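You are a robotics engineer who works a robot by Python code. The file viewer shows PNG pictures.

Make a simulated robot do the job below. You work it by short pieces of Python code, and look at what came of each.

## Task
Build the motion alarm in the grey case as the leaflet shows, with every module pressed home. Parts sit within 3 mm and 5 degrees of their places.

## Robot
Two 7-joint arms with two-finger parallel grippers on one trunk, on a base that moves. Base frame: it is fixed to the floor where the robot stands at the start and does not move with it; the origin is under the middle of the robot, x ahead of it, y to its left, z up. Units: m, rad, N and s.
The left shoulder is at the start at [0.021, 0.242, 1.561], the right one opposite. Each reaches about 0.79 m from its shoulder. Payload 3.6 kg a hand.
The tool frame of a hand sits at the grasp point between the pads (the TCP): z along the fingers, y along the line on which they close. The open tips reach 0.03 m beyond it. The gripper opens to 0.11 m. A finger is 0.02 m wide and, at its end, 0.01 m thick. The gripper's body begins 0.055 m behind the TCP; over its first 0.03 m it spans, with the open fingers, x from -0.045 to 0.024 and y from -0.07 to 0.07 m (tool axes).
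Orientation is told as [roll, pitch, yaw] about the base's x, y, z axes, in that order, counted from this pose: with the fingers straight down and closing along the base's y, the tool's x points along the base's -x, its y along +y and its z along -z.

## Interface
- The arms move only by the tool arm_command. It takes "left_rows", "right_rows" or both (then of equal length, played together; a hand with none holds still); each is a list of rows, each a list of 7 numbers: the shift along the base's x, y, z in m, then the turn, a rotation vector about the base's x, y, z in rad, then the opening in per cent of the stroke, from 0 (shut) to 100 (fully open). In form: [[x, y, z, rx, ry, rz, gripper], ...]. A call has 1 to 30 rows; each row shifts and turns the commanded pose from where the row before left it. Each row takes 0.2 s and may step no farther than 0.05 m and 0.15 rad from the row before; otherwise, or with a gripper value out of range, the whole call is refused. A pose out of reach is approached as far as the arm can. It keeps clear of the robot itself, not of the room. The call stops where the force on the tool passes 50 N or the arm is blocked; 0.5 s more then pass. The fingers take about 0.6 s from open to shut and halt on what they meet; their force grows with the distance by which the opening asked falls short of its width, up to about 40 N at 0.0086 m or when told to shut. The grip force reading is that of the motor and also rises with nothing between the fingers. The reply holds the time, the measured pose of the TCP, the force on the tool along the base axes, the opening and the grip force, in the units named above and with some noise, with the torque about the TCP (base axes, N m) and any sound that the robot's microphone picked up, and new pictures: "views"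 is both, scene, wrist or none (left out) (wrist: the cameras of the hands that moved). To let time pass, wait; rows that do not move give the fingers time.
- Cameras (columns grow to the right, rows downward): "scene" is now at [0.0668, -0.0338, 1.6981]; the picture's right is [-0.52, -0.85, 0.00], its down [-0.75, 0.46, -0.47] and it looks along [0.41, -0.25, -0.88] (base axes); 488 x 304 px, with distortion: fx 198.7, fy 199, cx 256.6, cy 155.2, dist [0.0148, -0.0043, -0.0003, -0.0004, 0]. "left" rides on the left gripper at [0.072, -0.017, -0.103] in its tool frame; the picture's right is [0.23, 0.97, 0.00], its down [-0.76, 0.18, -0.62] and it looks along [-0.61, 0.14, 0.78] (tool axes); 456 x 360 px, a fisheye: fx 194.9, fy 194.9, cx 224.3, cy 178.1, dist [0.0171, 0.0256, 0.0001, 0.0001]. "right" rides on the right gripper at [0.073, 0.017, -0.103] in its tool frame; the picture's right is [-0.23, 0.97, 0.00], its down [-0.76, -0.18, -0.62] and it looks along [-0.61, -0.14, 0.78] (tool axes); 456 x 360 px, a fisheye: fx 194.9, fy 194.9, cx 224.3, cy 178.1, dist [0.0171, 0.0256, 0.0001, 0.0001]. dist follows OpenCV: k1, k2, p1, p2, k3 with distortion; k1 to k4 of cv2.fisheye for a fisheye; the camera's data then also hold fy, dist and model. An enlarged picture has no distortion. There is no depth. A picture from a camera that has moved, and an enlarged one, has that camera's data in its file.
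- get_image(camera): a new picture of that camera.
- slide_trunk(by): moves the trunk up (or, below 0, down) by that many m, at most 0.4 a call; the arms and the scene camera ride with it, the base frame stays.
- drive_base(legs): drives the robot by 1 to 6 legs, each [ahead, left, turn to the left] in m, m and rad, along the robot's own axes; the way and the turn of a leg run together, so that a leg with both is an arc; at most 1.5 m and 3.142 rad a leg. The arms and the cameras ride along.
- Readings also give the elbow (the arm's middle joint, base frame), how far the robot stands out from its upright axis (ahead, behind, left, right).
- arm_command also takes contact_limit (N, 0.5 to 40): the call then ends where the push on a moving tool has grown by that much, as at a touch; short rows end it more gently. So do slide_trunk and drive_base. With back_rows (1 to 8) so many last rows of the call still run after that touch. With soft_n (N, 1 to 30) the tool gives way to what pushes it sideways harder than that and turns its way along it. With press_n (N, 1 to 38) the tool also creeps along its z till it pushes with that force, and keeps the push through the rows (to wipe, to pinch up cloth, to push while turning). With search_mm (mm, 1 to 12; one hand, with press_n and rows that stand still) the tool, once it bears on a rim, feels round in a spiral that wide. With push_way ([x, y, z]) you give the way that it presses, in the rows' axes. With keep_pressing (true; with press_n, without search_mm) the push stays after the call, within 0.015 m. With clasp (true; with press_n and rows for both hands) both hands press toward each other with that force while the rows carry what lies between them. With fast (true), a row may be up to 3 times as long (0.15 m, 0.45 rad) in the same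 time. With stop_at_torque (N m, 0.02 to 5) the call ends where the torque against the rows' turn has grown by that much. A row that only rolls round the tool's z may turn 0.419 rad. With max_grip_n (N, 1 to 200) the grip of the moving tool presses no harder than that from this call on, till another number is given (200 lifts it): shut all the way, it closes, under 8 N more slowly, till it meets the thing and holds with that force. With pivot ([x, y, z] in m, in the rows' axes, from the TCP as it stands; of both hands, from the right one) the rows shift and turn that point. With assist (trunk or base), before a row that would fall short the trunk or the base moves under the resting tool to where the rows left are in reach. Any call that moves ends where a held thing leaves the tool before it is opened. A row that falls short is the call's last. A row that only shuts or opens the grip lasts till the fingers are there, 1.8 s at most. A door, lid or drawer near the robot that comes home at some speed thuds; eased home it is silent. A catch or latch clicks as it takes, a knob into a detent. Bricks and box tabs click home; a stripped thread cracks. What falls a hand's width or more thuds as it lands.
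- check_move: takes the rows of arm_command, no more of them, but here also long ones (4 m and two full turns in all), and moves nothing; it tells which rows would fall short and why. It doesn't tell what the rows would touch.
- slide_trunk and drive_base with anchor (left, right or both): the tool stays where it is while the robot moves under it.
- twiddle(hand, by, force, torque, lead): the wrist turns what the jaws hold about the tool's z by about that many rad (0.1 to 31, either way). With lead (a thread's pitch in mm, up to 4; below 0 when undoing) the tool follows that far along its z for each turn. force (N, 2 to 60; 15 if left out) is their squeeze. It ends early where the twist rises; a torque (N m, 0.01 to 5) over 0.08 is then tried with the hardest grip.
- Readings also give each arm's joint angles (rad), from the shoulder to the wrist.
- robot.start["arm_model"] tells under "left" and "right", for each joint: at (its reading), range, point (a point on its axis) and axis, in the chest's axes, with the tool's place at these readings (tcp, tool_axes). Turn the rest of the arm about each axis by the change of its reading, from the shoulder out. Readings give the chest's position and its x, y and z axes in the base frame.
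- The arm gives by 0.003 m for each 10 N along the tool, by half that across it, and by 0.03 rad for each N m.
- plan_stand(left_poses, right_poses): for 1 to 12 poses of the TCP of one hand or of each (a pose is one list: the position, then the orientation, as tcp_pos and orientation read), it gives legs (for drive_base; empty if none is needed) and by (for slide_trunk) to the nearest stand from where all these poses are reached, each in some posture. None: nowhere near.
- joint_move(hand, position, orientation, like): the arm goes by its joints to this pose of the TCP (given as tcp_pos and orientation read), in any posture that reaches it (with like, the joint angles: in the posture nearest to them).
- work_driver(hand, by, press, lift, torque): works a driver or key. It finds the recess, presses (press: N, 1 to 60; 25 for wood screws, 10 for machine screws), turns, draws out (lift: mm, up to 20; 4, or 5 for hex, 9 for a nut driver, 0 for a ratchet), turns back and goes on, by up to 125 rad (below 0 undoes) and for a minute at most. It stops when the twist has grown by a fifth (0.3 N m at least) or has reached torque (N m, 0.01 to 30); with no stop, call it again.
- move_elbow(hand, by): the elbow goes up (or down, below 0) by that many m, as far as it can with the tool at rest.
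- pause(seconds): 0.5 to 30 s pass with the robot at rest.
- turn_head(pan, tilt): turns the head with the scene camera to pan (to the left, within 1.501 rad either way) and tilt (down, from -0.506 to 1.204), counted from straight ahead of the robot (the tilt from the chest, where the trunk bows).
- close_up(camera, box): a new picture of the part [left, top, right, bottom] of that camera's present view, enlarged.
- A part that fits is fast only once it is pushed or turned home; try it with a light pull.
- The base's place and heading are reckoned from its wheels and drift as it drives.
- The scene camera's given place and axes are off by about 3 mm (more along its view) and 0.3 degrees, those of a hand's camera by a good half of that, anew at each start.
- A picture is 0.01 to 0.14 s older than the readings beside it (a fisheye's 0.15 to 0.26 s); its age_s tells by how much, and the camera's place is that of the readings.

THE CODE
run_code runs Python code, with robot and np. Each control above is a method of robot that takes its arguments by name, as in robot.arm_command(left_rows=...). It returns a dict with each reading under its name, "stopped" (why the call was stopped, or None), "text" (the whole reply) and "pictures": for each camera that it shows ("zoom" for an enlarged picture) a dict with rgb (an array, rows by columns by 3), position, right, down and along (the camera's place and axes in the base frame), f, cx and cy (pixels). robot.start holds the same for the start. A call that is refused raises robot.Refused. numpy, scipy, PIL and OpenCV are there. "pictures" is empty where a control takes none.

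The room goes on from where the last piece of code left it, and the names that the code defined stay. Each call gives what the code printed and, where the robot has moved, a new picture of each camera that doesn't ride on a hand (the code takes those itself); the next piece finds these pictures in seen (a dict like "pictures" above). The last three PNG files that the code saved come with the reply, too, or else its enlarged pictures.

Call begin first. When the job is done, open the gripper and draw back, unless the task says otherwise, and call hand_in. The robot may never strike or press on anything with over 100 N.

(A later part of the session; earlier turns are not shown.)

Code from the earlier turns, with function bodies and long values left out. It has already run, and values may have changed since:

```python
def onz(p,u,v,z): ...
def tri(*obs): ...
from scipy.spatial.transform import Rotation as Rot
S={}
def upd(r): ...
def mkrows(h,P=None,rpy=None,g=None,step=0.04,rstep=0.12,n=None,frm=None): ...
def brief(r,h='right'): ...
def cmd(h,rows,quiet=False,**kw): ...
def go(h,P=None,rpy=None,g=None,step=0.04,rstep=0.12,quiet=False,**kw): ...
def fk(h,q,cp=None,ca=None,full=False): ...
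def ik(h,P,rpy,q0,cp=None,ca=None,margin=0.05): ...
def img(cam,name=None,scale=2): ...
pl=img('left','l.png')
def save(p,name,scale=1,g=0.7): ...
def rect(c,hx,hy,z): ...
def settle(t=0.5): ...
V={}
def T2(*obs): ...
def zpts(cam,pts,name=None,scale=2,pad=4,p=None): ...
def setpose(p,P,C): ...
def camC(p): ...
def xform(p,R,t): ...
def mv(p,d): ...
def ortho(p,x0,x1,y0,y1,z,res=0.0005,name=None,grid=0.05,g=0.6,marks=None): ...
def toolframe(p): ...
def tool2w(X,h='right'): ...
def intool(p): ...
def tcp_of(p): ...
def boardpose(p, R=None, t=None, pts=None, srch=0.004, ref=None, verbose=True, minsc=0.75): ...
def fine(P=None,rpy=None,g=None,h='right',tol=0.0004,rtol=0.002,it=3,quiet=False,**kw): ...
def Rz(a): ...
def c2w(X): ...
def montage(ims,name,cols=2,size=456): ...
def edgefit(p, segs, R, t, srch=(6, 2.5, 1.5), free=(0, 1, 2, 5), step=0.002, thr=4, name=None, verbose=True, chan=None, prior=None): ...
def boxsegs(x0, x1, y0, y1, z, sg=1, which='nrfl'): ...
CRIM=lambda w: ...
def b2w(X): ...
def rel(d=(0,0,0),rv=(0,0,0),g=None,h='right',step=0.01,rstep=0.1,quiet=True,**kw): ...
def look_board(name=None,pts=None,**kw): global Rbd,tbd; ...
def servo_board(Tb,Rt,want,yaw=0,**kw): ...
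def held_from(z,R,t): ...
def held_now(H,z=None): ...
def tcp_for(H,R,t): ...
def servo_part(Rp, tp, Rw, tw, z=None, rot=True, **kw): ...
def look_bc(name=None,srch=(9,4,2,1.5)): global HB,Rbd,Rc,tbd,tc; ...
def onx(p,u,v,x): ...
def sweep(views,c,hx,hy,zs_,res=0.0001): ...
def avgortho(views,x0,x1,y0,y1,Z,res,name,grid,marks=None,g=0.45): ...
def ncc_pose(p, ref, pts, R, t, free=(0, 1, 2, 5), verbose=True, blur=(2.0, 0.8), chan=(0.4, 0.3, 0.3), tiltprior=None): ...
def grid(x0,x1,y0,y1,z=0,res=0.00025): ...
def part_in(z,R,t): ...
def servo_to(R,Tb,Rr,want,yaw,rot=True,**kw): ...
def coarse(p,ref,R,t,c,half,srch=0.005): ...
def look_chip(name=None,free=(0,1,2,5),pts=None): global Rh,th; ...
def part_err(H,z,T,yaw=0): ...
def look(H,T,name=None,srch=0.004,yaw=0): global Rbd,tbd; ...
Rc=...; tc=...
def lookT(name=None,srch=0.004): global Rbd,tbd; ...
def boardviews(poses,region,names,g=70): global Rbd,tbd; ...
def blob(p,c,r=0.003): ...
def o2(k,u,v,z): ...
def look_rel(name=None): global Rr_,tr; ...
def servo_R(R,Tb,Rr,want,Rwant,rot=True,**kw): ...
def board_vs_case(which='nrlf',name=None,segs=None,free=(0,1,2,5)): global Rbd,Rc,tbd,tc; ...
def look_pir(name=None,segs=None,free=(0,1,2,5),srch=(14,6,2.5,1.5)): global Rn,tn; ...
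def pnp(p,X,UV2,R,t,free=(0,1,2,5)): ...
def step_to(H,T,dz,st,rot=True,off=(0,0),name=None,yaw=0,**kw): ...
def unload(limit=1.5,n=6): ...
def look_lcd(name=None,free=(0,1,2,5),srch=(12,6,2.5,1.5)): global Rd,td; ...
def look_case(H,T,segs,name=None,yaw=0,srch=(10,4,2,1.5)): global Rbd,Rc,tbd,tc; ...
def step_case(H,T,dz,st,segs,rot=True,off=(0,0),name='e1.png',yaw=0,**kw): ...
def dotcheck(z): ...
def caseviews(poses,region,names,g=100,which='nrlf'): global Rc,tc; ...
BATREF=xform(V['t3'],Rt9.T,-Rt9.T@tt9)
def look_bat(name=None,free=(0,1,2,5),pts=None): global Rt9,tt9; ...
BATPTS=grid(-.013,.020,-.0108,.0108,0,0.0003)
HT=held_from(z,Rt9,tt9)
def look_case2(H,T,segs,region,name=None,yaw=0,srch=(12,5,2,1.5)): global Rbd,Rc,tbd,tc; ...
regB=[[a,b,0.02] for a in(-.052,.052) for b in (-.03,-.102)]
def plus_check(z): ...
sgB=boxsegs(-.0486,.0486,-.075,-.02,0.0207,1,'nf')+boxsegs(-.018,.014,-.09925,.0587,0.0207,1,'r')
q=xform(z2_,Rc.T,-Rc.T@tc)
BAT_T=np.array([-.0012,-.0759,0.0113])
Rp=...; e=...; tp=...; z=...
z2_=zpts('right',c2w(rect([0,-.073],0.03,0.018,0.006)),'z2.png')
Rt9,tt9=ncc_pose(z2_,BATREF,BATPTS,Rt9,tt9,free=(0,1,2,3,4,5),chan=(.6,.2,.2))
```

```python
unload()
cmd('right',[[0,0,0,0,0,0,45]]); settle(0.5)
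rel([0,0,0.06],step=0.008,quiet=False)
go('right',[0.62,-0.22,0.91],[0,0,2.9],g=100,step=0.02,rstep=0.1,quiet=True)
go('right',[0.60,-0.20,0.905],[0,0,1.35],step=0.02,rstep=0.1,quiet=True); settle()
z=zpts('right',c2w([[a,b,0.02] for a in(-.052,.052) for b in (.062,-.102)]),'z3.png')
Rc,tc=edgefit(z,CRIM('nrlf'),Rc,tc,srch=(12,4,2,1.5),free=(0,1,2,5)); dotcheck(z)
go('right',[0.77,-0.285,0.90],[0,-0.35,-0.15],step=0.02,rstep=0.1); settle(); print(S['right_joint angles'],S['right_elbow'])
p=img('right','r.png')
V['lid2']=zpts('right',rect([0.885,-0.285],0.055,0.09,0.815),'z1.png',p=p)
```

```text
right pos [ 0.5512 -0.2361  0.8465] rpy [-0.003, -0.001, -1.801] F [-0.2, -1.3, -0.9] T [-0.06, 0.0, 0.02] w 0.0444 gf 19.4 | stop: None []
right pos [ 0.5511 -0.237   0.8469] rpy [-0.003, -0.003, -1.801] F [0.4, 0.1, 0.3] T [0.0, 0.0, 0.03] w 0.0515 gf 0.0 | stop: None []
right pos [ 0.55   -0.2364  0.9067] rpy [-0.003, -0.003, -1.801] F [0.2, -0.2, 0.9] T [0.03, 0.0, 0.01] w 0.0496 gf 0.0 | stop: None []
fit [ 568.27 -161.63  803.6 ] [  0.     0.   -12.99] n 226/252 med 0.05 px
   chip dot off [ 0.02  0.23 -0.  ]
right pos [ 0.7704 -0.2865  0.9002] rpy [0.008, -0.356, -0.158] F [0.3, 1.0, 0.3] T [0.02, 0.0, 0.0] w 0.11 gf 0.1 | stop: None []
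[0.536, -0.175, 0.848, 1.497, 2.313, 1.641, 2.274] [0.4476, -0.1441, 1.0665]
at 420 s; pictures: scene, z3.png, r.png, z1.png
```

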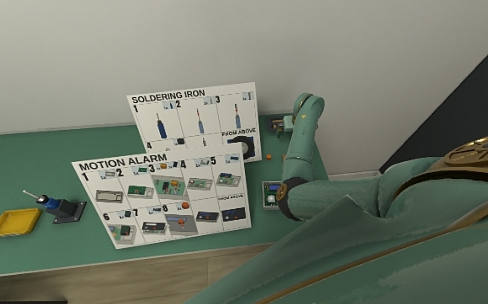

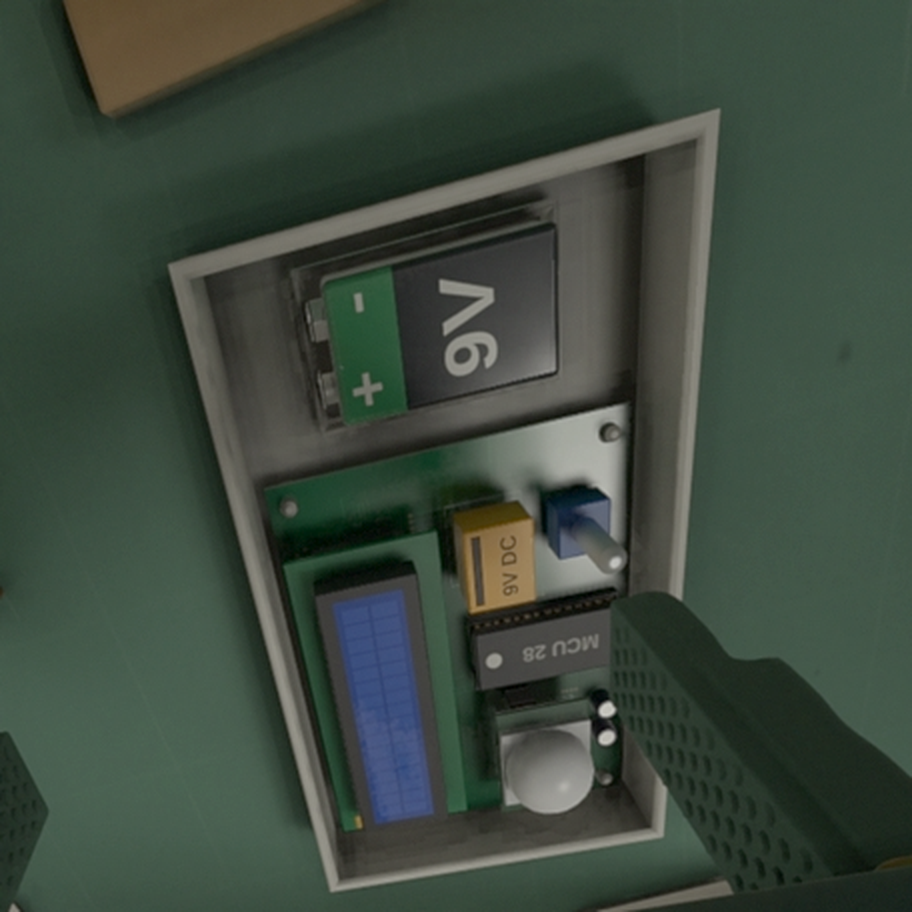

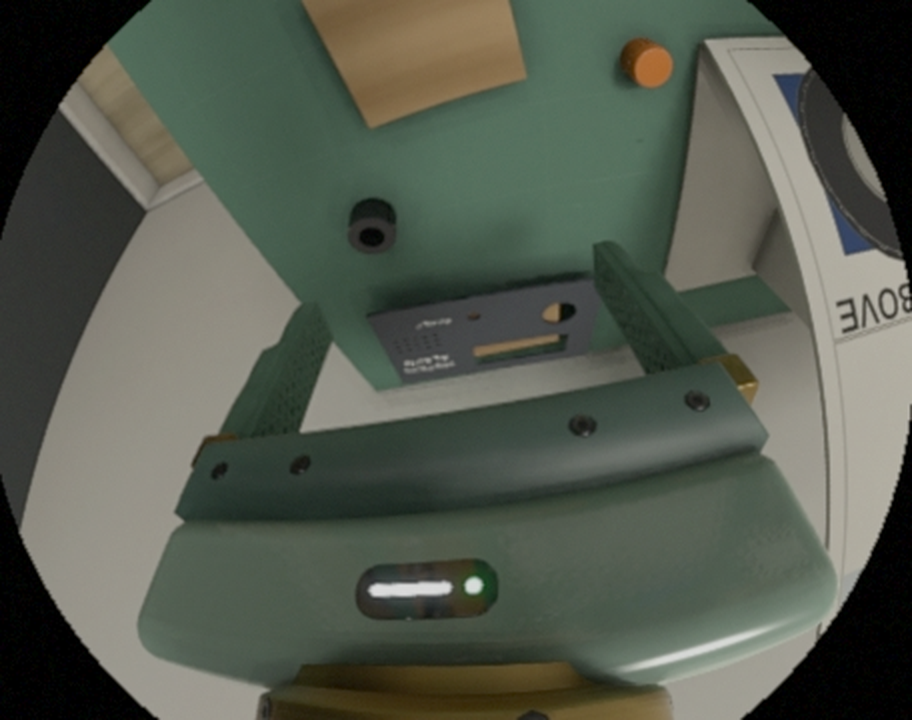

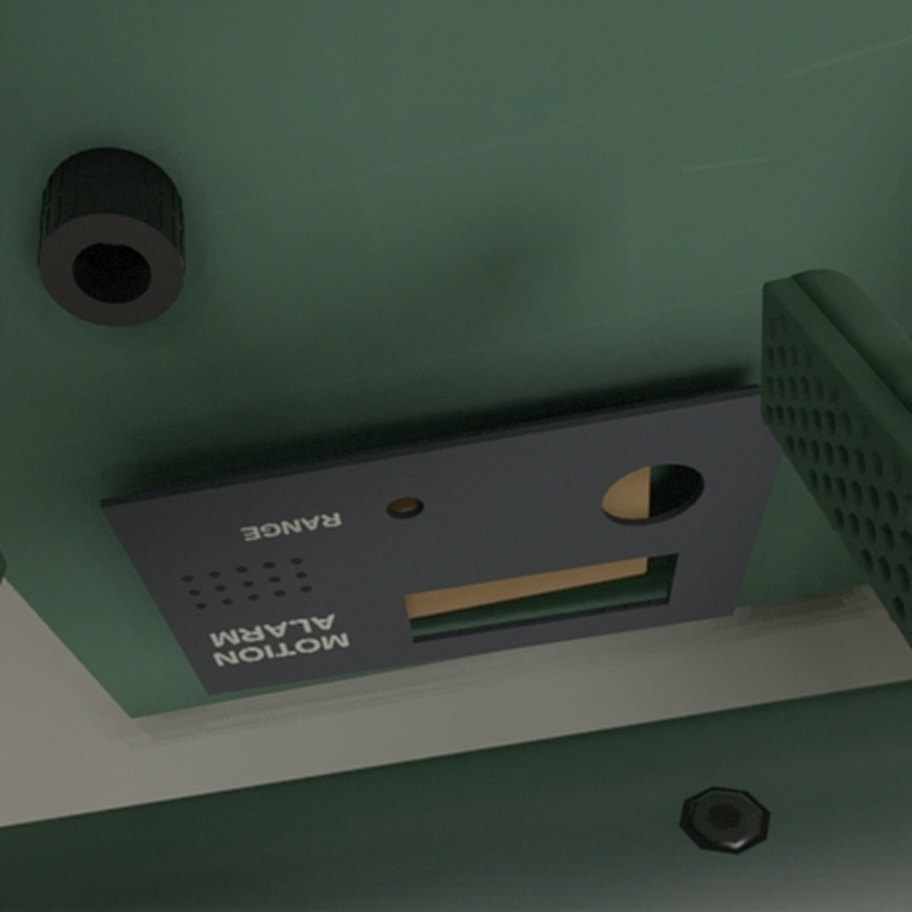

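```python
save(V['lid1'],'z2.png',2)
for zt in (0.812,):
    for nm,(u,v) in {'NR':(102,506),'FR':(209,694),'FL':(734,614),'hole':(404,508),'pir':(652,495)}.items(): print(nm,o2('lid2',u,v,zt))
print('table corner/wall',o2('lid2',132,717,0.797),o2('lid2',865,588,0.797))
go('right',[0.80,-0.275,0.862],[0,-0.75,-0.15],step=0.015,rstep=0.08,contact_limit=8); settle(); print(S['right_joint angles'],S['right_elbow'])
p=img('right','r.png')
V['lid3']=zpts('right',rect([0.88,-0.285],0.055,0.09,0.81),'z1.png',p=p)
```

```text
NR [ 0.8416 -0.3653  0.812 ]
FR [ 0.9378 -0.386   0.812 ]
FL [ 0.9717 -0.2292  0.812 ]
hole [ 0.8757 -0.3018  0.812 ]
pir [ 0.8997 -0.2447  0.812 ]
table corner/wall [ 0.9649 -0.4291  0.797 ] [ 1.0051 -0.1863  0.797 ]
right pos [ 0.7988 -0.2726  0.8619] rpy [-0.003, -0.744, -0.153] F [0.4, 0.0, 0.6] T [0.02, -0.01, 0.0] w 0.11 gf 0.0 | stop: None []
[0.391, -0.199, 0.796, 1.393, 2.768, 0.932, 2.515] [0.4047, -0.144, 1.0487]
at 423 s; pictures: scene, z2.png, r.png, z1.png
```

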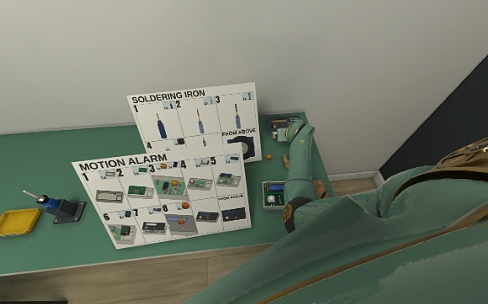

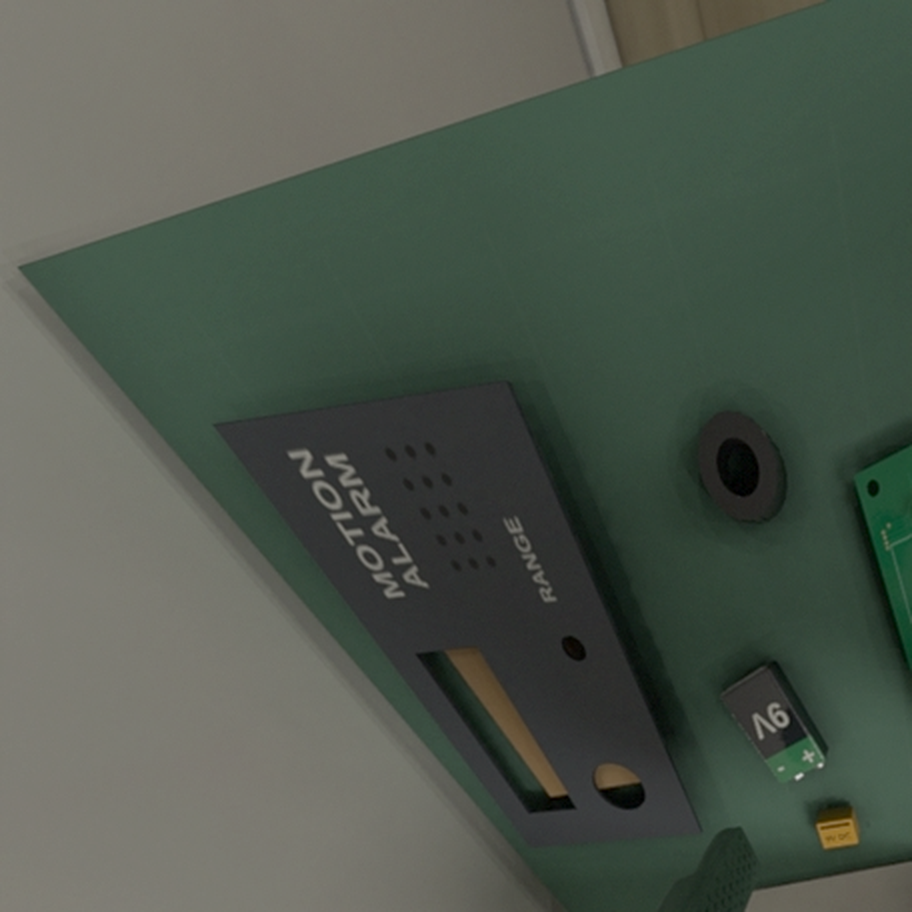

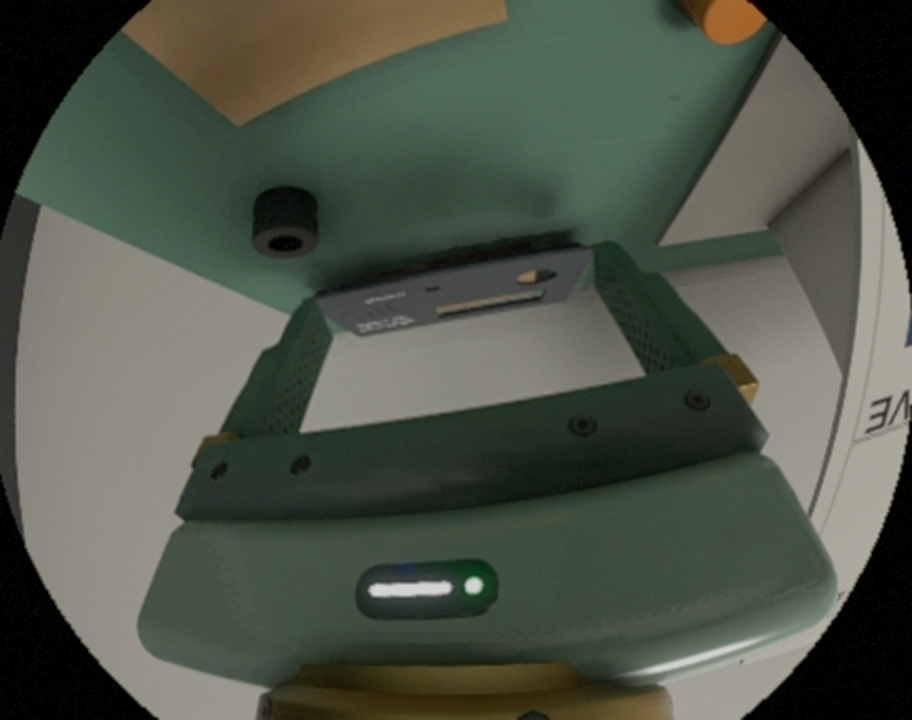

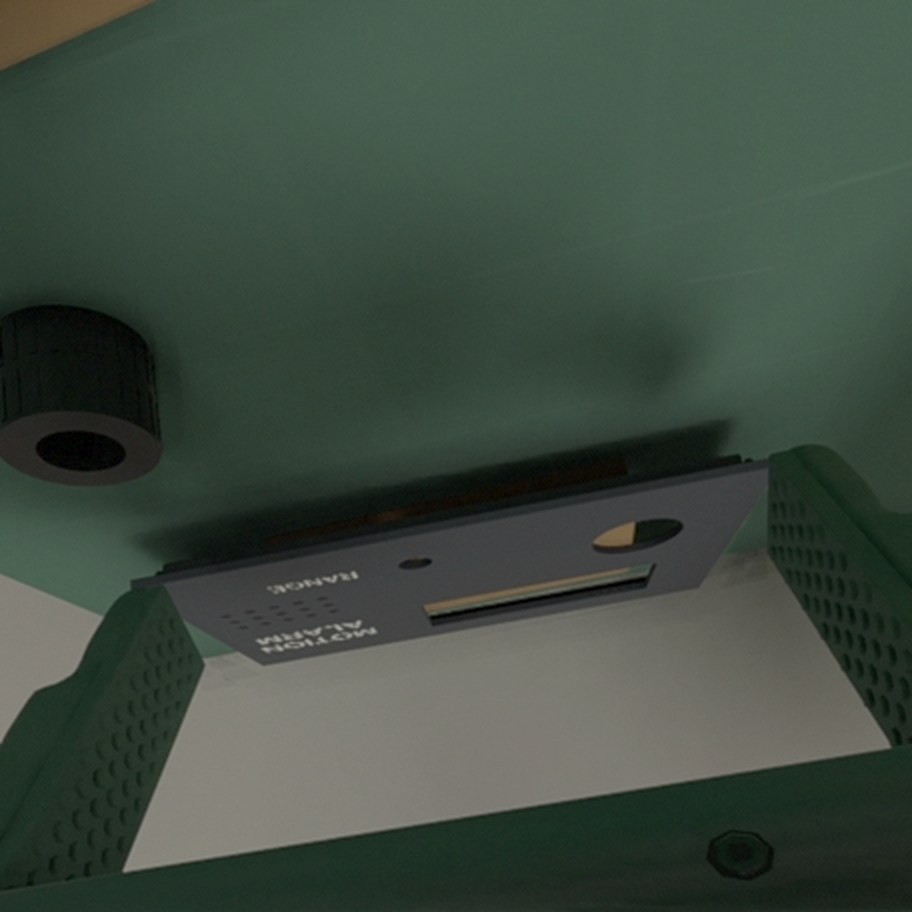

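```python
go('right',[0.72,-0.27,0.91],[0,0,0.3],step=0.02,rstep=0.1)
lidc={'NR':[(506,382),(102,506)],'FR':[(215,425),(209,694)],'FL':[(527,846),(734,614)],'hole':[(573,648),(404,508)],'wFR':[(416,654),(414,642)],'wFL':[(527,813),(669,602)],'wNR':[(479,648),(404,595)],'wNL':[(576,809),(679,553)]}
Lw={k:T2(('lid1',*v[0]),('lid2',*v[1])) for k,v in lidc.items()}
for k in Lw: print(k,Lw[k])
print('floor line',o2('lid1',606,0,0),o2('lid1',622,68,0),'top',[o2('lid1',570,0,h) for h in (0.07,0.1)])
print('table far edge',o2('lid1',18,267,0.797),o2('lid1',565,912,0.797))
for yw in (1.36,):
    print(robot.plan_stand(right_poses=[[0.905,-0.297,0.84,0,0,yw],[0.905,-0.297,0.89,0,0,yw],[0.565,-0.18,0.86,0,0,yw],[0.565,-0.18,0.90,0,0,yw]])['text'])
print(S['stands out'],S['robot x, y, heading'],S['chest position'],S['chest axes'])
```

```text
right pos [ 0.7206 -0.2709  0.909 ] rpy [0.0, -0.008, 0.302] F [-0.2, 0.0, 0.5] T [0.01, 0.03, 0.0] w 0.11 gf 0.1 | stop: None []
NR (array([ 0.8365, -0.3627,  0.8165]), [0.6, 0.6])
FR (array([ 0.9296, -0.3827,  0.8167]), [0.6, 0.6])
FL (array([ 0.9669, -0.2304,  0.8139]), [1.0, 1.0])
hole (array([ 0.869 , -0.3007,  0.817 ]), [0.4, 0.4])
wFR (array([ 0.9315, -0.3179,  0.8164]), [0.4, 0.4])
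wFL (array([ 0.9493, -0.2471,  0.8146]), [0.6, 0.6])
wNR (array([ 0.9039, -0.312 ,  0.818 ]), [0.2, 0.2])
wNL (array([ 0.9213, -0.242 ,  0.8168]), [0.5, 0.5])
floor line [ 0.8983 -0.8652  0.    ] [ 0.907  -0.8274  0.    ] top [array([ 0.924 , -0.8367,  0.07  ]), array([ 0.9181, -0.8192,  0.1   ])]
table far edge [ 0.9645 -0.4306  0.797 ] [ 1.0047 -0.1767  0.797 ]
legs: [[0.075, -0.075, 0.0], [0.0, 0.0, 0.524]]
by: 0.0
[0.478, 0.32, 0.519, 0.481] [0.1945, -0.0009, 0.292] [0.2113, 0.0046, 1.3334] [[0.9561, 0.2888, -0.0488], [-0.2892, 0.9573, 0.0], [0.0467, 0.0141, 0.9988]]
at 425 s; pictures: scene
```

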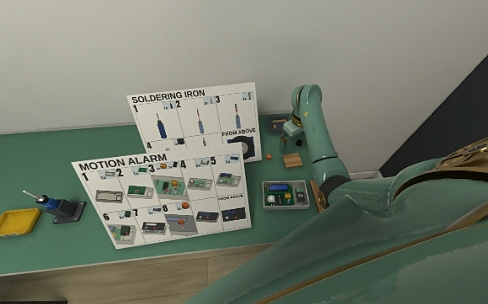

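```python
def chest_at(bx,by,hd,cz):
    pt=0.0023+0.92*(1.56-cz)**2; R=Rz(hd)@Rot.from_euler('y',pt).as_matrix()
    return np.array([bx,by,cz])+Rz(hd)@[0.37*pt,0,0],R.T
q0=np.array([0.7,0.1,0.5,0.8,2.45,1.8,1.2])
tests=[([0.902,-0.293,0.843],1.345),([0.902,-0.293,0.885],1.345),([0.563,-0.183,0.855],1.345),([0.563,-0.183,0.895],1.345),([0.735,-0.175,0.84],1.3)]
for bx,by,hd,cz in [(0.195,0,0.6,1.26),(0.195,0,0.8,1.26),(0.195,0,0.8,1.22),(0.225,0,0.6,1.26),(0.225,0,0.7,1.26),(0.225,0,0.8,1.26),(0.225,0,0.8,1.30),(0.225,0,0.7,1.22),(0.24,0,0.7,1.28),(0.24,0,0.9,1.30)]:
    cp,ca=chest_at(bx,by,hd,cz); out=[]
    for P_,yw in tests:
        q,e,er=ik('right',np.array(P_),[0,0,yw],q0,cp=cp,ca=ca); el=fk('right',q,cp,ca,True)[2][3]
        out.append('%d q4=%.2f q6=%.2f'%(e*1000+er*100,q[3],q[5]))
    print(bx,by,hd,cz,out)
r=upd(robot.turn_head(pan=-0.3,tilt=1.2))
```

```text
0.195 0 0.6 1.26 ['0 q4=0.64 q6=1.83', '0 q4=0.83 q6=2.06', '0 q4=2.35 q6=2.61', '0 q4=2.46 q6=1.34', '0 q4=1.76 q6=2.48']
0.195 0 0.8 1.26 ['0 q4=0.86 q6=1.96', '0 q4=1.00 q6=2.18', '0 q4=2.41 q6=1.87', '11 q4=2.46 q6=2.16', '0 q4=1.87 q6=2.53']
0.195 0 0.8 1.22 ['0 q4=1.02 q6=2.20', '0 q4=1.12 q6=2.41', '14 q4=2.46 q6=2.29', '31 q4=2.46 q6=2.81', '0 q4=1.98 q6=2.49']
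0.225 0 0.6 1.26 ['0 q4=0.95 q6=2.02', '0 q4=1.08 q6=2.24', '0 q4=2.42 q6=1.35', '15 q4=2.46 q6=1.35', '0 q4=1.87 q6=2.54']
0.225 0 0.7 1.26 ['0 q4=1.03 q6=2.08', '0 q4=1.15 q6=2.29', '0 q4=2.45 q6=1.60', '23 q4=2.46 q6=1.74', '0 q4=1.93 q6=2.55']
0.225 0 0.8 1.26 ['0 q4=1.08 q6=2.11', '0 q4=1.20 q6=2.32', '0 q4=2.46 q6=1.86', '27 q4=2.46 q6=2.31', '0 q4=1.97 q6=2.57']
0.225 0 0.8 1.3 ['0 q4=0.91 q6=1.88', '0 q4=1.07 q6=2.11', '0 q4=2.33 q6=2.15', '0 q4=2.46 q6=1.81', '0 q4=1.84 q6=2.30']
0.225 0 0.7 1.22 ['0 q4=1.18 q6=2.31', '0 q4=1.27 q6=2.55', '26 q4=2.46 q6=1.84', '43 q4=2.46 q6=2.16', '0 q4=2.05 q6=2.42']
0.24 0 0.7 1.28 ['0 q4=1.05 q6=2.02', '0 q4=1.18 q6=2.24', '0 q4=2.41 q6=1.55', '17 q4=2.46 q6=1.65', '0 q4=1.92 q6=2.42']
0.24 0 0.9 1.3 ['0 q4=1.05 q6=1.96', '0 q4=1.19 q6=2.17', '0 q4=2.36 q6=1.87', '7 q4=2.46 q6=2.11', '0 q4=1.92 q6=2.30']
at 426 s; pictures: scene
```

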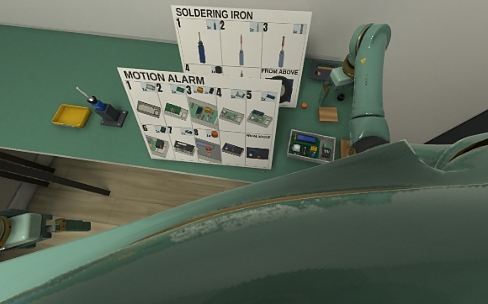

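```python
print('leg foot',onz(pl,518/2,192/2,0),'wheel',onz(pl,700/2,166/2,0.06))
go('right',[0.72,-0.27,0.90],[0,0,1.345],step=0.02,rstep=0.1)
print(S['right_joint angles'],S['right_elbow'])
hd=S['robot x, y, heading'][2]; dw=np.array([0.0,-0.03]); dl=Rz(-hd)[:2,:2]@dw
r=upd(robot.drive_base(legs=[[float(dl[0]),float(dl[1]),0.0],[0,0,0.22]],anchor='right')); brief(r); print(S['robot x, y, heading'],S['right_joint angles'],S['right_elbow'])
```

```text
leg foot [ 0.4459 -0.3241  0.    ] wheel [0.1503 0.2072 0.06  ]
right pos [ 0.7194 -0.2695  0.9003] rpy [0.004, 0.0, 1.345] F [-0.4, 0.5, 0.0] T [0.02, 0.01, 0.03] w 0.11 gf 0.0 | stop: None []
[0.337, 0.248, 0.253, 1.463, 2.478, 2.274, 0.986] [0.4331, -0.2694, 1.0518]
right pos [ 0.7176 -0.272   0.9015] rpy [0.004, -0.004, 1.349] F [0.0, 0.5, 0.2] T [-0.03, 0.01, -0.02] w 0.11 gf 0.1 | stop: None []
[0.1973, -0.0308, 0.514] [0.117, 0.284, 0.464, 1.663, 2.501, 2.351, 1.0] [0.4345, -0.2905, 1.0397]
at 432 s; pictures: scene
```

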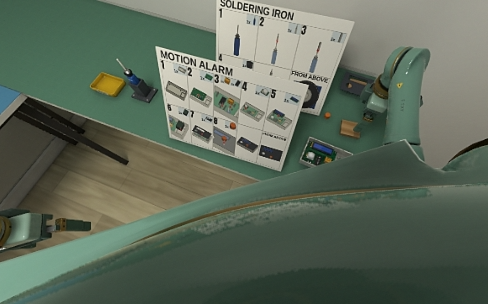

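```python
r=upd(robot.drive_base(legs=[[0,0,0.22]],anchor='right')); brief(r); print(S['robot x, y, heading'],S['right_joint angles'],S['right_elbow'])
go('right',[0.76,-0.28,0.895],[0,0,1.345],step=0.02)
r=upd(robot.slide_trunk(by=-0.05,anchor='both')); brief(r); print(S['chest position'],S['right_joint angles'],S['right_elbow'],S['left_joint angles'],S['left_tcp_pos'])
print(robot.check_move(right_rows=mkrows('right',[0.902,-0.293,0.885],[0,0,1.345])+[[0,0,-0.045,0,0,0,100]])['text'])
r=upd(robot.turn_head(pan=-0.9,tilt=0.9))
```

```text
right pos [ 0.7184 -0.2686  0.8999] rpy [0.003, -0.004, 1.351] F [0.0, 0.2, -0.4] T [-0.02, 0.01, 0.01] w 0.11 gf 0.1 | stop: None []
[0.1966, -0.0334, 0.733] [-0.103, 0.269, 0.777, 1.785, 2.576, 2.358, 0.97] [0.4341, -0.279, 1.0385]
right pos [ 0.7589 -0.2805  0.896 ] rpy [0.003, 0.002, 1.342] F [0.1, 0.6, -0.5] T [0.03, 0.0, 0.02] w 0.11 gf 0.0 | stop: None []
right pos [ 0.7588 -0.28    0.8965] rpy [0.0, 0.0, 1.34] F [0.1, -0.2, 0.0] T [-0.03, 0.03, 0.01] w 0.11 gf 0.0 | stop: None []
[0.2148, -0.0135, 1.2857] [-0.031, 0.417, 0.778, 1.745, 2.531, 2.529, 0.88] [0.4825, -0.2942, 1.0084] [-0.574, 0.824, 0.572, 2.388, 1.878, -2.332, 1.162] [0.0753, 0.4305, 0.9812]
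every row is in reach
at 438 s; pictures: scene
```

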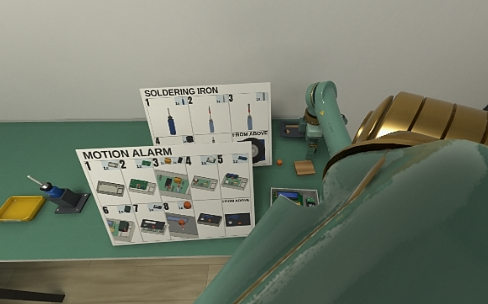

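```python
go('right',[0.84,-0.275,0.895],[0,0,1.345],step=0.02); print(S['right_joint angles'],S['right_elbow'])
r=go('right',[0.885,-0.262,0.895],[0,0,1.345],step=0.01,contact_limit=8); settle(); print(S['right_joint angles'],S['right_elbow'])
Rl=Rz(np.radians(-13)); tl=np.array([0.902,-0.2965,0.8155])
p=img('right','r.png')
V['lid4']=zpts('right',np.array(rect([0,0],0.056,0.086,0))@Rl.T+tl,'z1.png',p=p)
ortho(xform(V['lid4'],Rl.T,-Rl.T@tl),-.06,.06,-.09,.09,0,0.00018,'o1.png',0.01,0.5);
```

```text
right pos [ 0.8392 -0.2765  0.8963] rpy [-0.002, 0.001, 1.35] F [-0.6, -0.1, 1.0] T [-0.02, -0.02, -0.02] w 0.11 gf 0.0 | stop: None []
[0.246, 0.524, 0.723, 1.393, 2.517, 2.381, 0.878] [0.5568, -0.2633, 1.028]
right pos [ 0.8859 -0.2609  0.896 ] rpy [-0.002, 0.001, 1.34] F [0.1, 0.7, 0.2] T [0.01, 0.0, 0.06] w 0.11 gf 0.1 | stop: None []
[0.478, 0.539, 0.709, 1.127, 2.456, 2.225, 0.908] [0.5998, -0.2273, 1.0544]
at 443 s; pictures: scene, r.png, z1.png, o1.png
```

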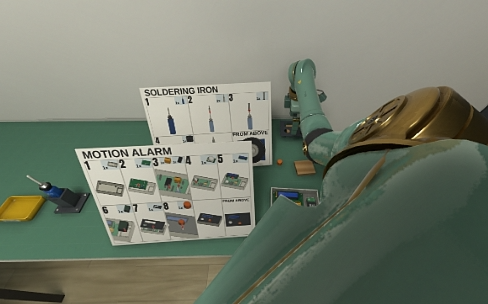

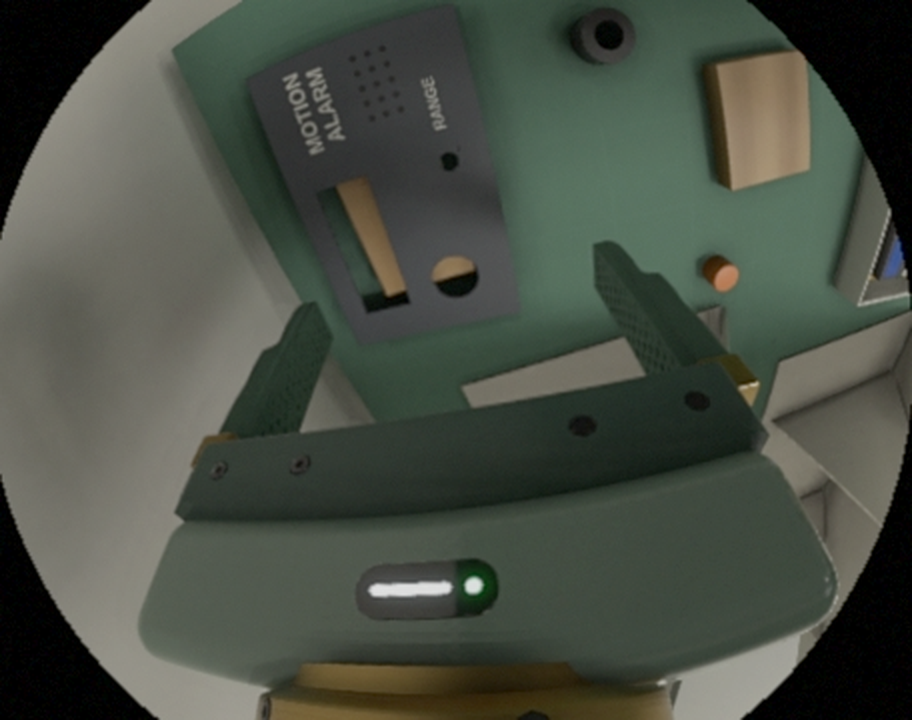

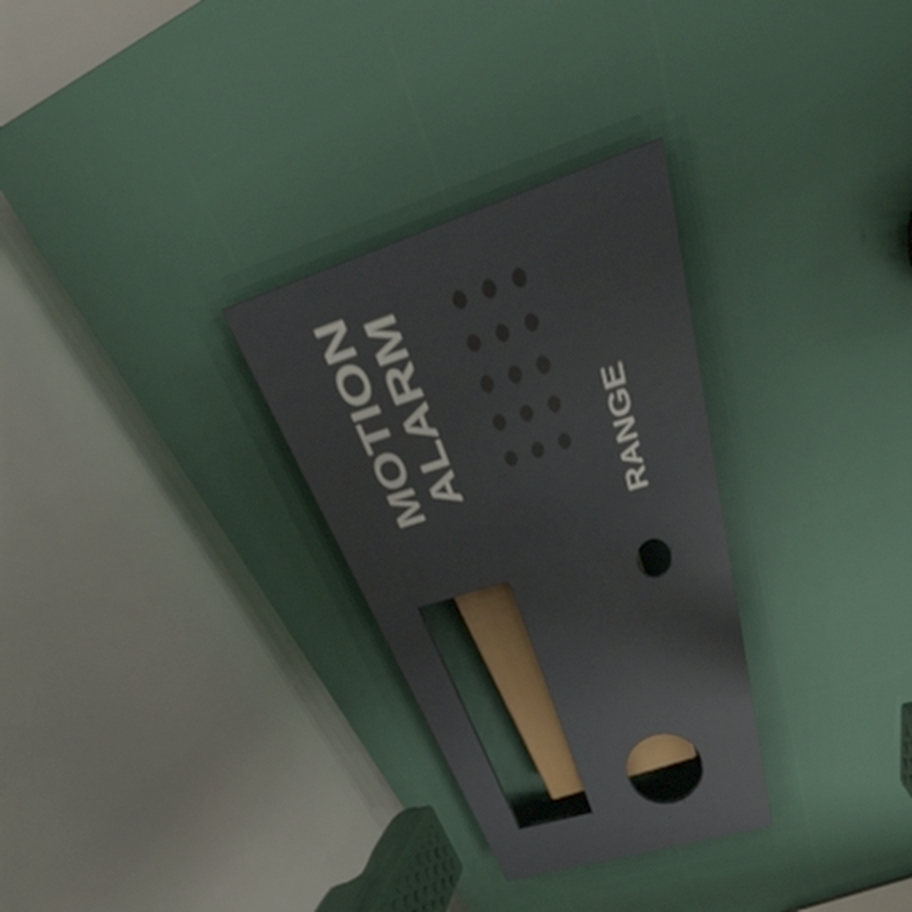

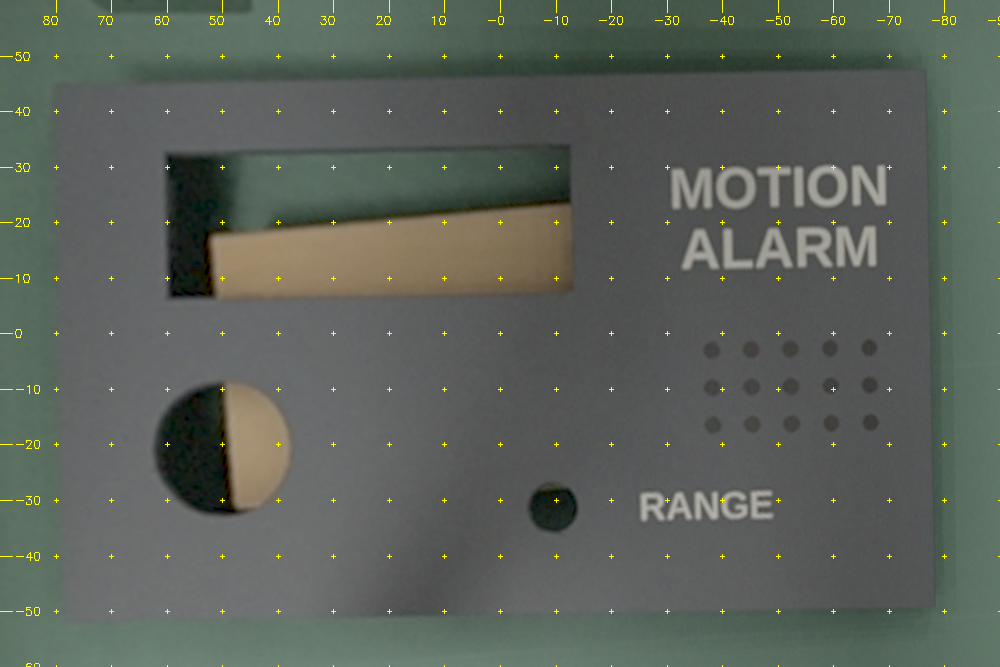

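```python
LIDS=lambda w: boxsegs(-.04855,.04855,-.09925,.0587,0,1,w)
CH=(1,-2,1)
Rl=Rz(np.radians(-12.1)); tl=np.array([0.902,-0.2965,0.8155])+Rz(np.radians(-13))@[-0.002,0.001+0.0203,0]
Rl,tl=edgefit(V['lid4'],LIDS('nrfl'),Rl,tl,srch=(8,4,2,1.5),free=(0,1,2,5),chan=CH,name='e1.png',thr=3)
LIDREF=xform(V['lid4'],Rl.T,-Rl.T@tl)
ortho(LIDREF,-.055,.055,-.105,.065,0,0.00017,'o1.png',0.01,0.5,marks=[[-.0293,-.0302],[-.0176,.0293],[.023+.012,.0021+.035],[.023-.012,.0021-.035]]);
def look_lid(name=None,which='nrfl',free=(0,1,2,5),srch=(10,4,2,1.5)):
    global Rl,tl
    z=zpts('right',np.array([[a,b,0] for a in(-.054,.054) for b in (.064,-.104)])@Rl.T+tl)
    Rl,tl=edgefit(z,LIDS(which),Rl,tl,srch=srch,free=free,chan=CH,name=name,thr=3)
    return (z,*part_in(z,Rl,tl))
wantl=np.array([0,-.0203,0.0285])
z,Tb,Rr=look_lid()
for dz in (0.035,0.014):
    r=servo_to(Rl,Tb,Rr,wantl+[0,0,dz],np.pi/2,step=0.008,contact_limit=6); z,Tb,Rr=look_lid('e2.png')
    if r['stopped']: break
print(S['right_joint angles'],S['right_elbow'])
```

```text
fit [ 904.56 -274.91  815.  ] [  0.     0.   -12.02] n 251/252 med 0.23 px
fit [ 904.58 -274.94  815.  ] [  0.     0.   -12.02] n 251/252 med 0.22 px
  tcp in part [-21.38  10.51  79.91] [-0.13  0.08 88.87]
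fit [ 903.74 -275.53  814.73] [  0.     0.   -12.06] n 252/252 med 0.22 px
  tcp in part [ -0.36 -19.3   64.03] [ 0.02  0.09 89.88]
fit [ 904.56 -274.28  814.53] [  0.     0.   -12.12] n 201/252 med 0.16 px
  tcp in part [ -0.1  -20.69  41.47] [ 0.01 -0.02 90.36]
[0.585, 0.579, 0.845, 0.833, 2.471, 1.927, 0.904] [0.6221, -0.2269, 1.0724]
at 447 s; pictures: scene, e1.png, o1.png, e2.png
```

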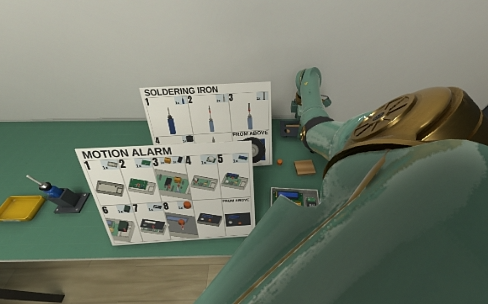

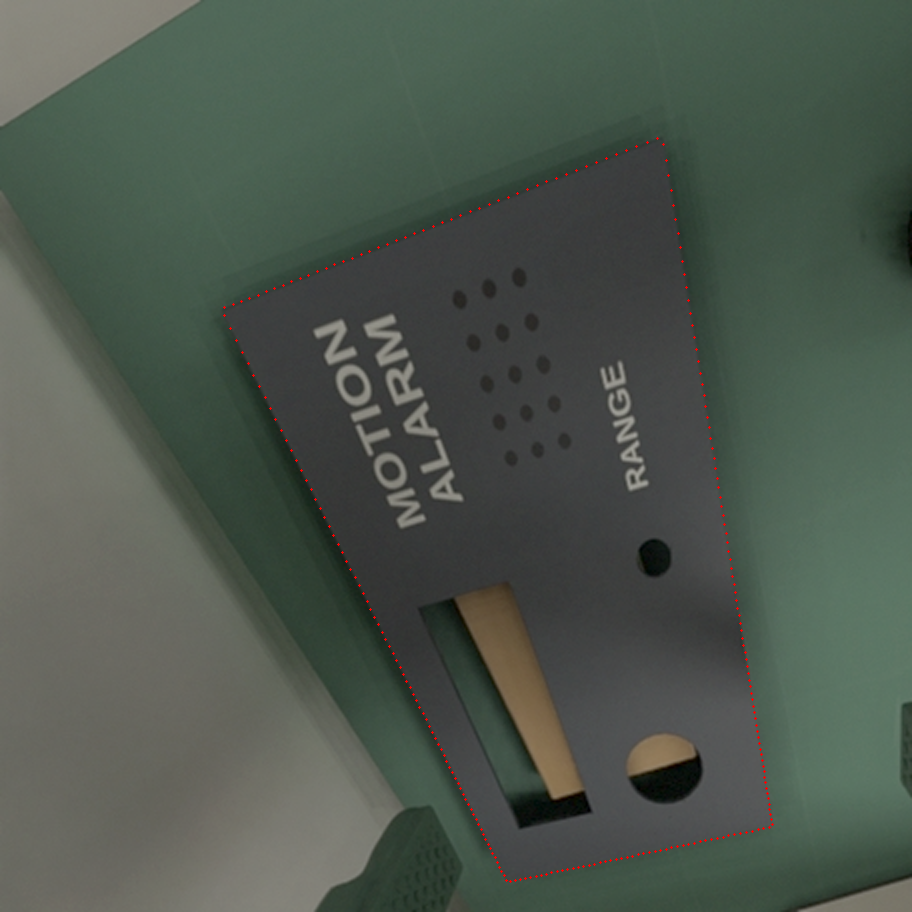

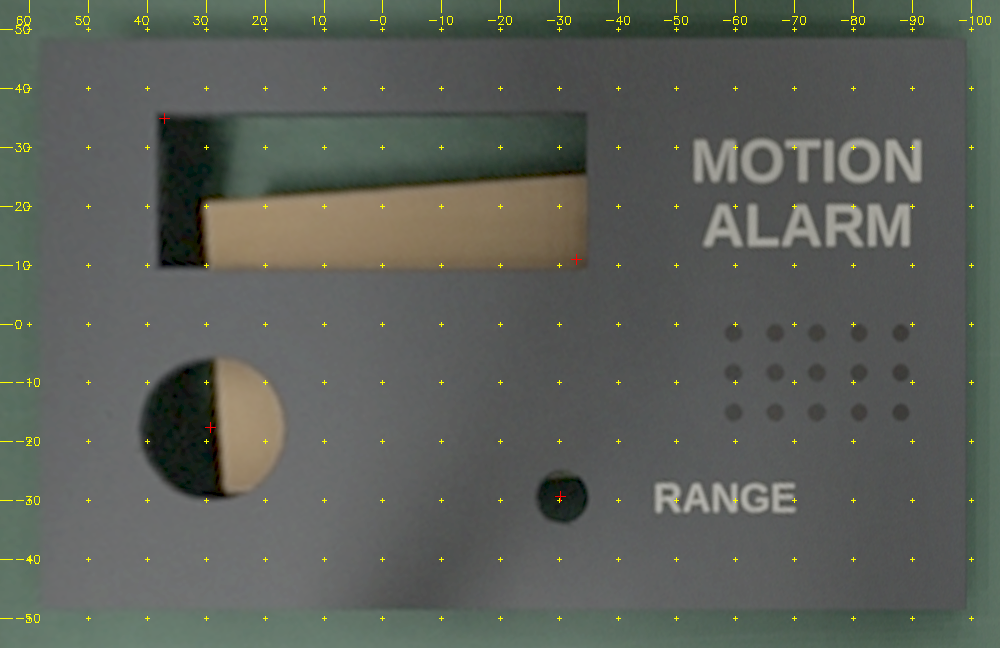

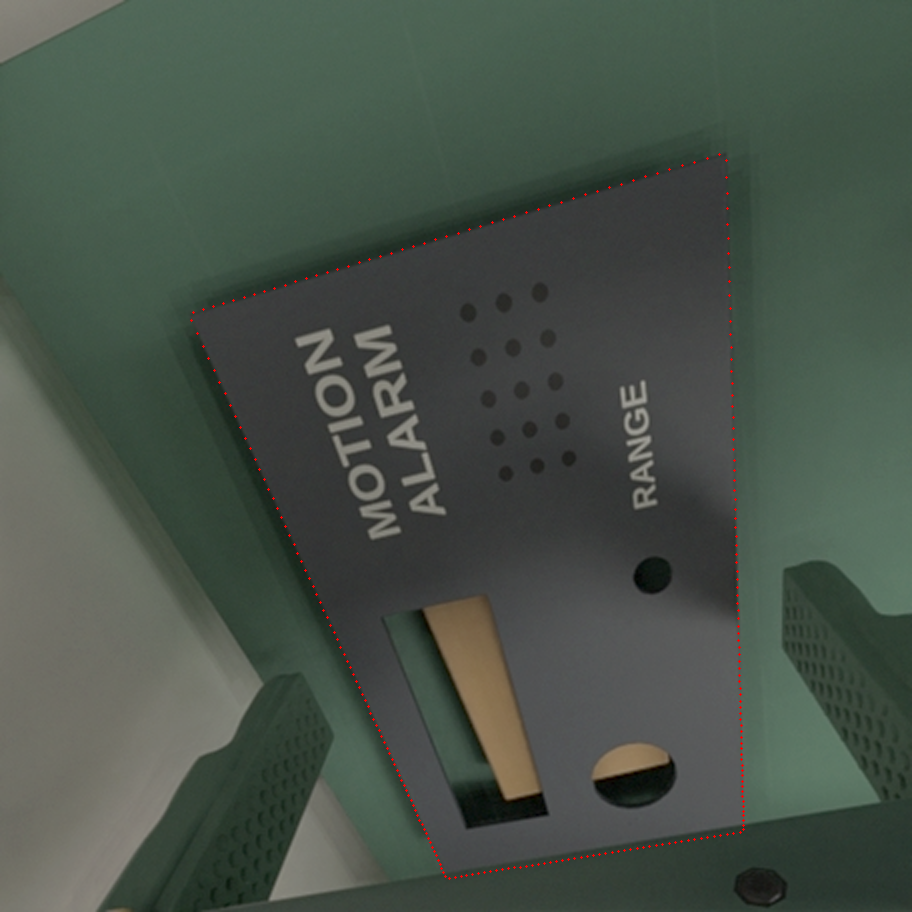

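```python
LIDS=lambda w: boxsegs(-.04855,.04855,-.09925,.0587,0,1,'r')+boxsegs(-.04855,.04855,-.099,-.036,0,1,'nf')+boxsegs(-.04855,.04855,0.0,.03,0,1,'nf')
z,Tb,Rr=look_lid()
for dz in (0.003,0.0):
    r=servo_to(Rl,Tb,Rr,wantl+[0,0,dz],np.pi/2,rot=dz>0,step=0.003,contact_limit=6); z,Tb,Rr=look_lid('e2.png')
    if r['stopped']: break
if abs(Tb[2]-wantl[2])>0.0005 and not r['stopped']:
    r=servo_to(Rl,Tb,Rr,wantl,np.pi/2,rot=False,step=0.002,contact_limit=6); z,Tb,Rr=look_lid('e2.png')
```

```text
fit [ 904.53 -274.27  814.72] [  0.     0.   -12.13] n 140/140 med 0.13 px
  tcp in part [ -0.06 -20.7   41.29] [ 0.01 -0.02 90.36]
fit [ 903.39 -275.6   814.19] [  0.     0.   -11.94] n 140/140 med 0.11 px
  tcp in part [  0.85 -20.83  31.9 ] [ 0.05 -0.02 89.87]
fit [ 903.53 -273.57  816.39] [  0.     0.   -12.04] n 140/140 med 0.13 px
  tcp in part [ -1.07 -20.8   28.25] [ 0.12 -0.08 89.85]
at 450 s; pictures: scene, e2.png
```

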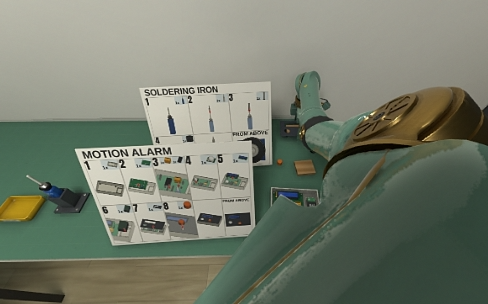

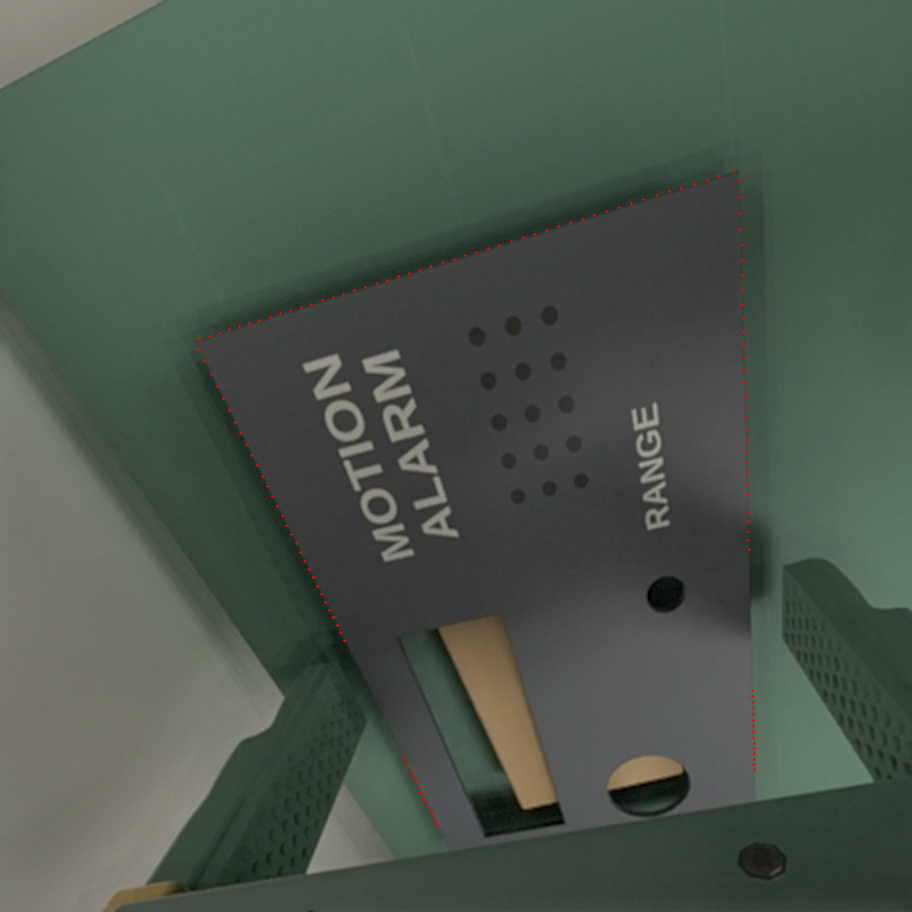

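```python
cmd('right',[[0,0,0,0,0,0,0]],max_grip_n=22); brief(settle(0.6))
z,Tb,Rr=look_lid(); HL=held_from(z,Rl,tl)
rel([0,0,0.014],step=0.003); brief(settle(0.8)); Rl,tl=held_now(HL)
z,Tb,Rr=look_lid()
z,Tb,Rr=look_lid('e2.png',free=(0,1,2,3,4,5)); HL=held_from(z,Rl,tl)
```

```text
right pos [ 0.8993 -0.2963  0.8429] rpy [0.003, 0.001, 1.358] F [0.2, 0.2, -0.1] T [0.01, -0.03, -0.01] w 0.0955 gf 19.5 | stop: None []
right pos [ 0.8993 -0.2963  0.8429] rpy [0.003, 0.001, 1.358] F [-0.3, 0.2, 0.9] T [0.03, -0.02, -0.03] w 0.0955 gf 19.3 | stop: None []
fit [ 903.27 -273.27  816.4 ] [  0.     0.   -12.04] n 140/140 med 0.14 px
  tcp in part [ -0.3  -21.21  28.11] [ 0.1  -0.04 89.87]
right pos [ 0.9    -0.2959  0.8578] rpy [0.002, 0.0, 1.357] F [0.8, -0.8, 0.1] T [0.0, 0.02, -0.01] w 0.0955 gf 19.6 | stop: None []
fit [ 903.88 -273.93  829.76] [ -0.04   0.02 -12.09] n 140/140 med 0.12 px
  tcp in part [ -0.21 -21.21  28.22] [ 0.17  0.06 89.84]
fit [ 904.   -273.94  829.77] [ -0.13   0.56 -12.11] n 140/140 med 0.10 px
  tcp in part [ -0.59 -21.28  28.18] [-0.37 -0.03 89.85]
at 454 s; pictures: scene, e2.png
```

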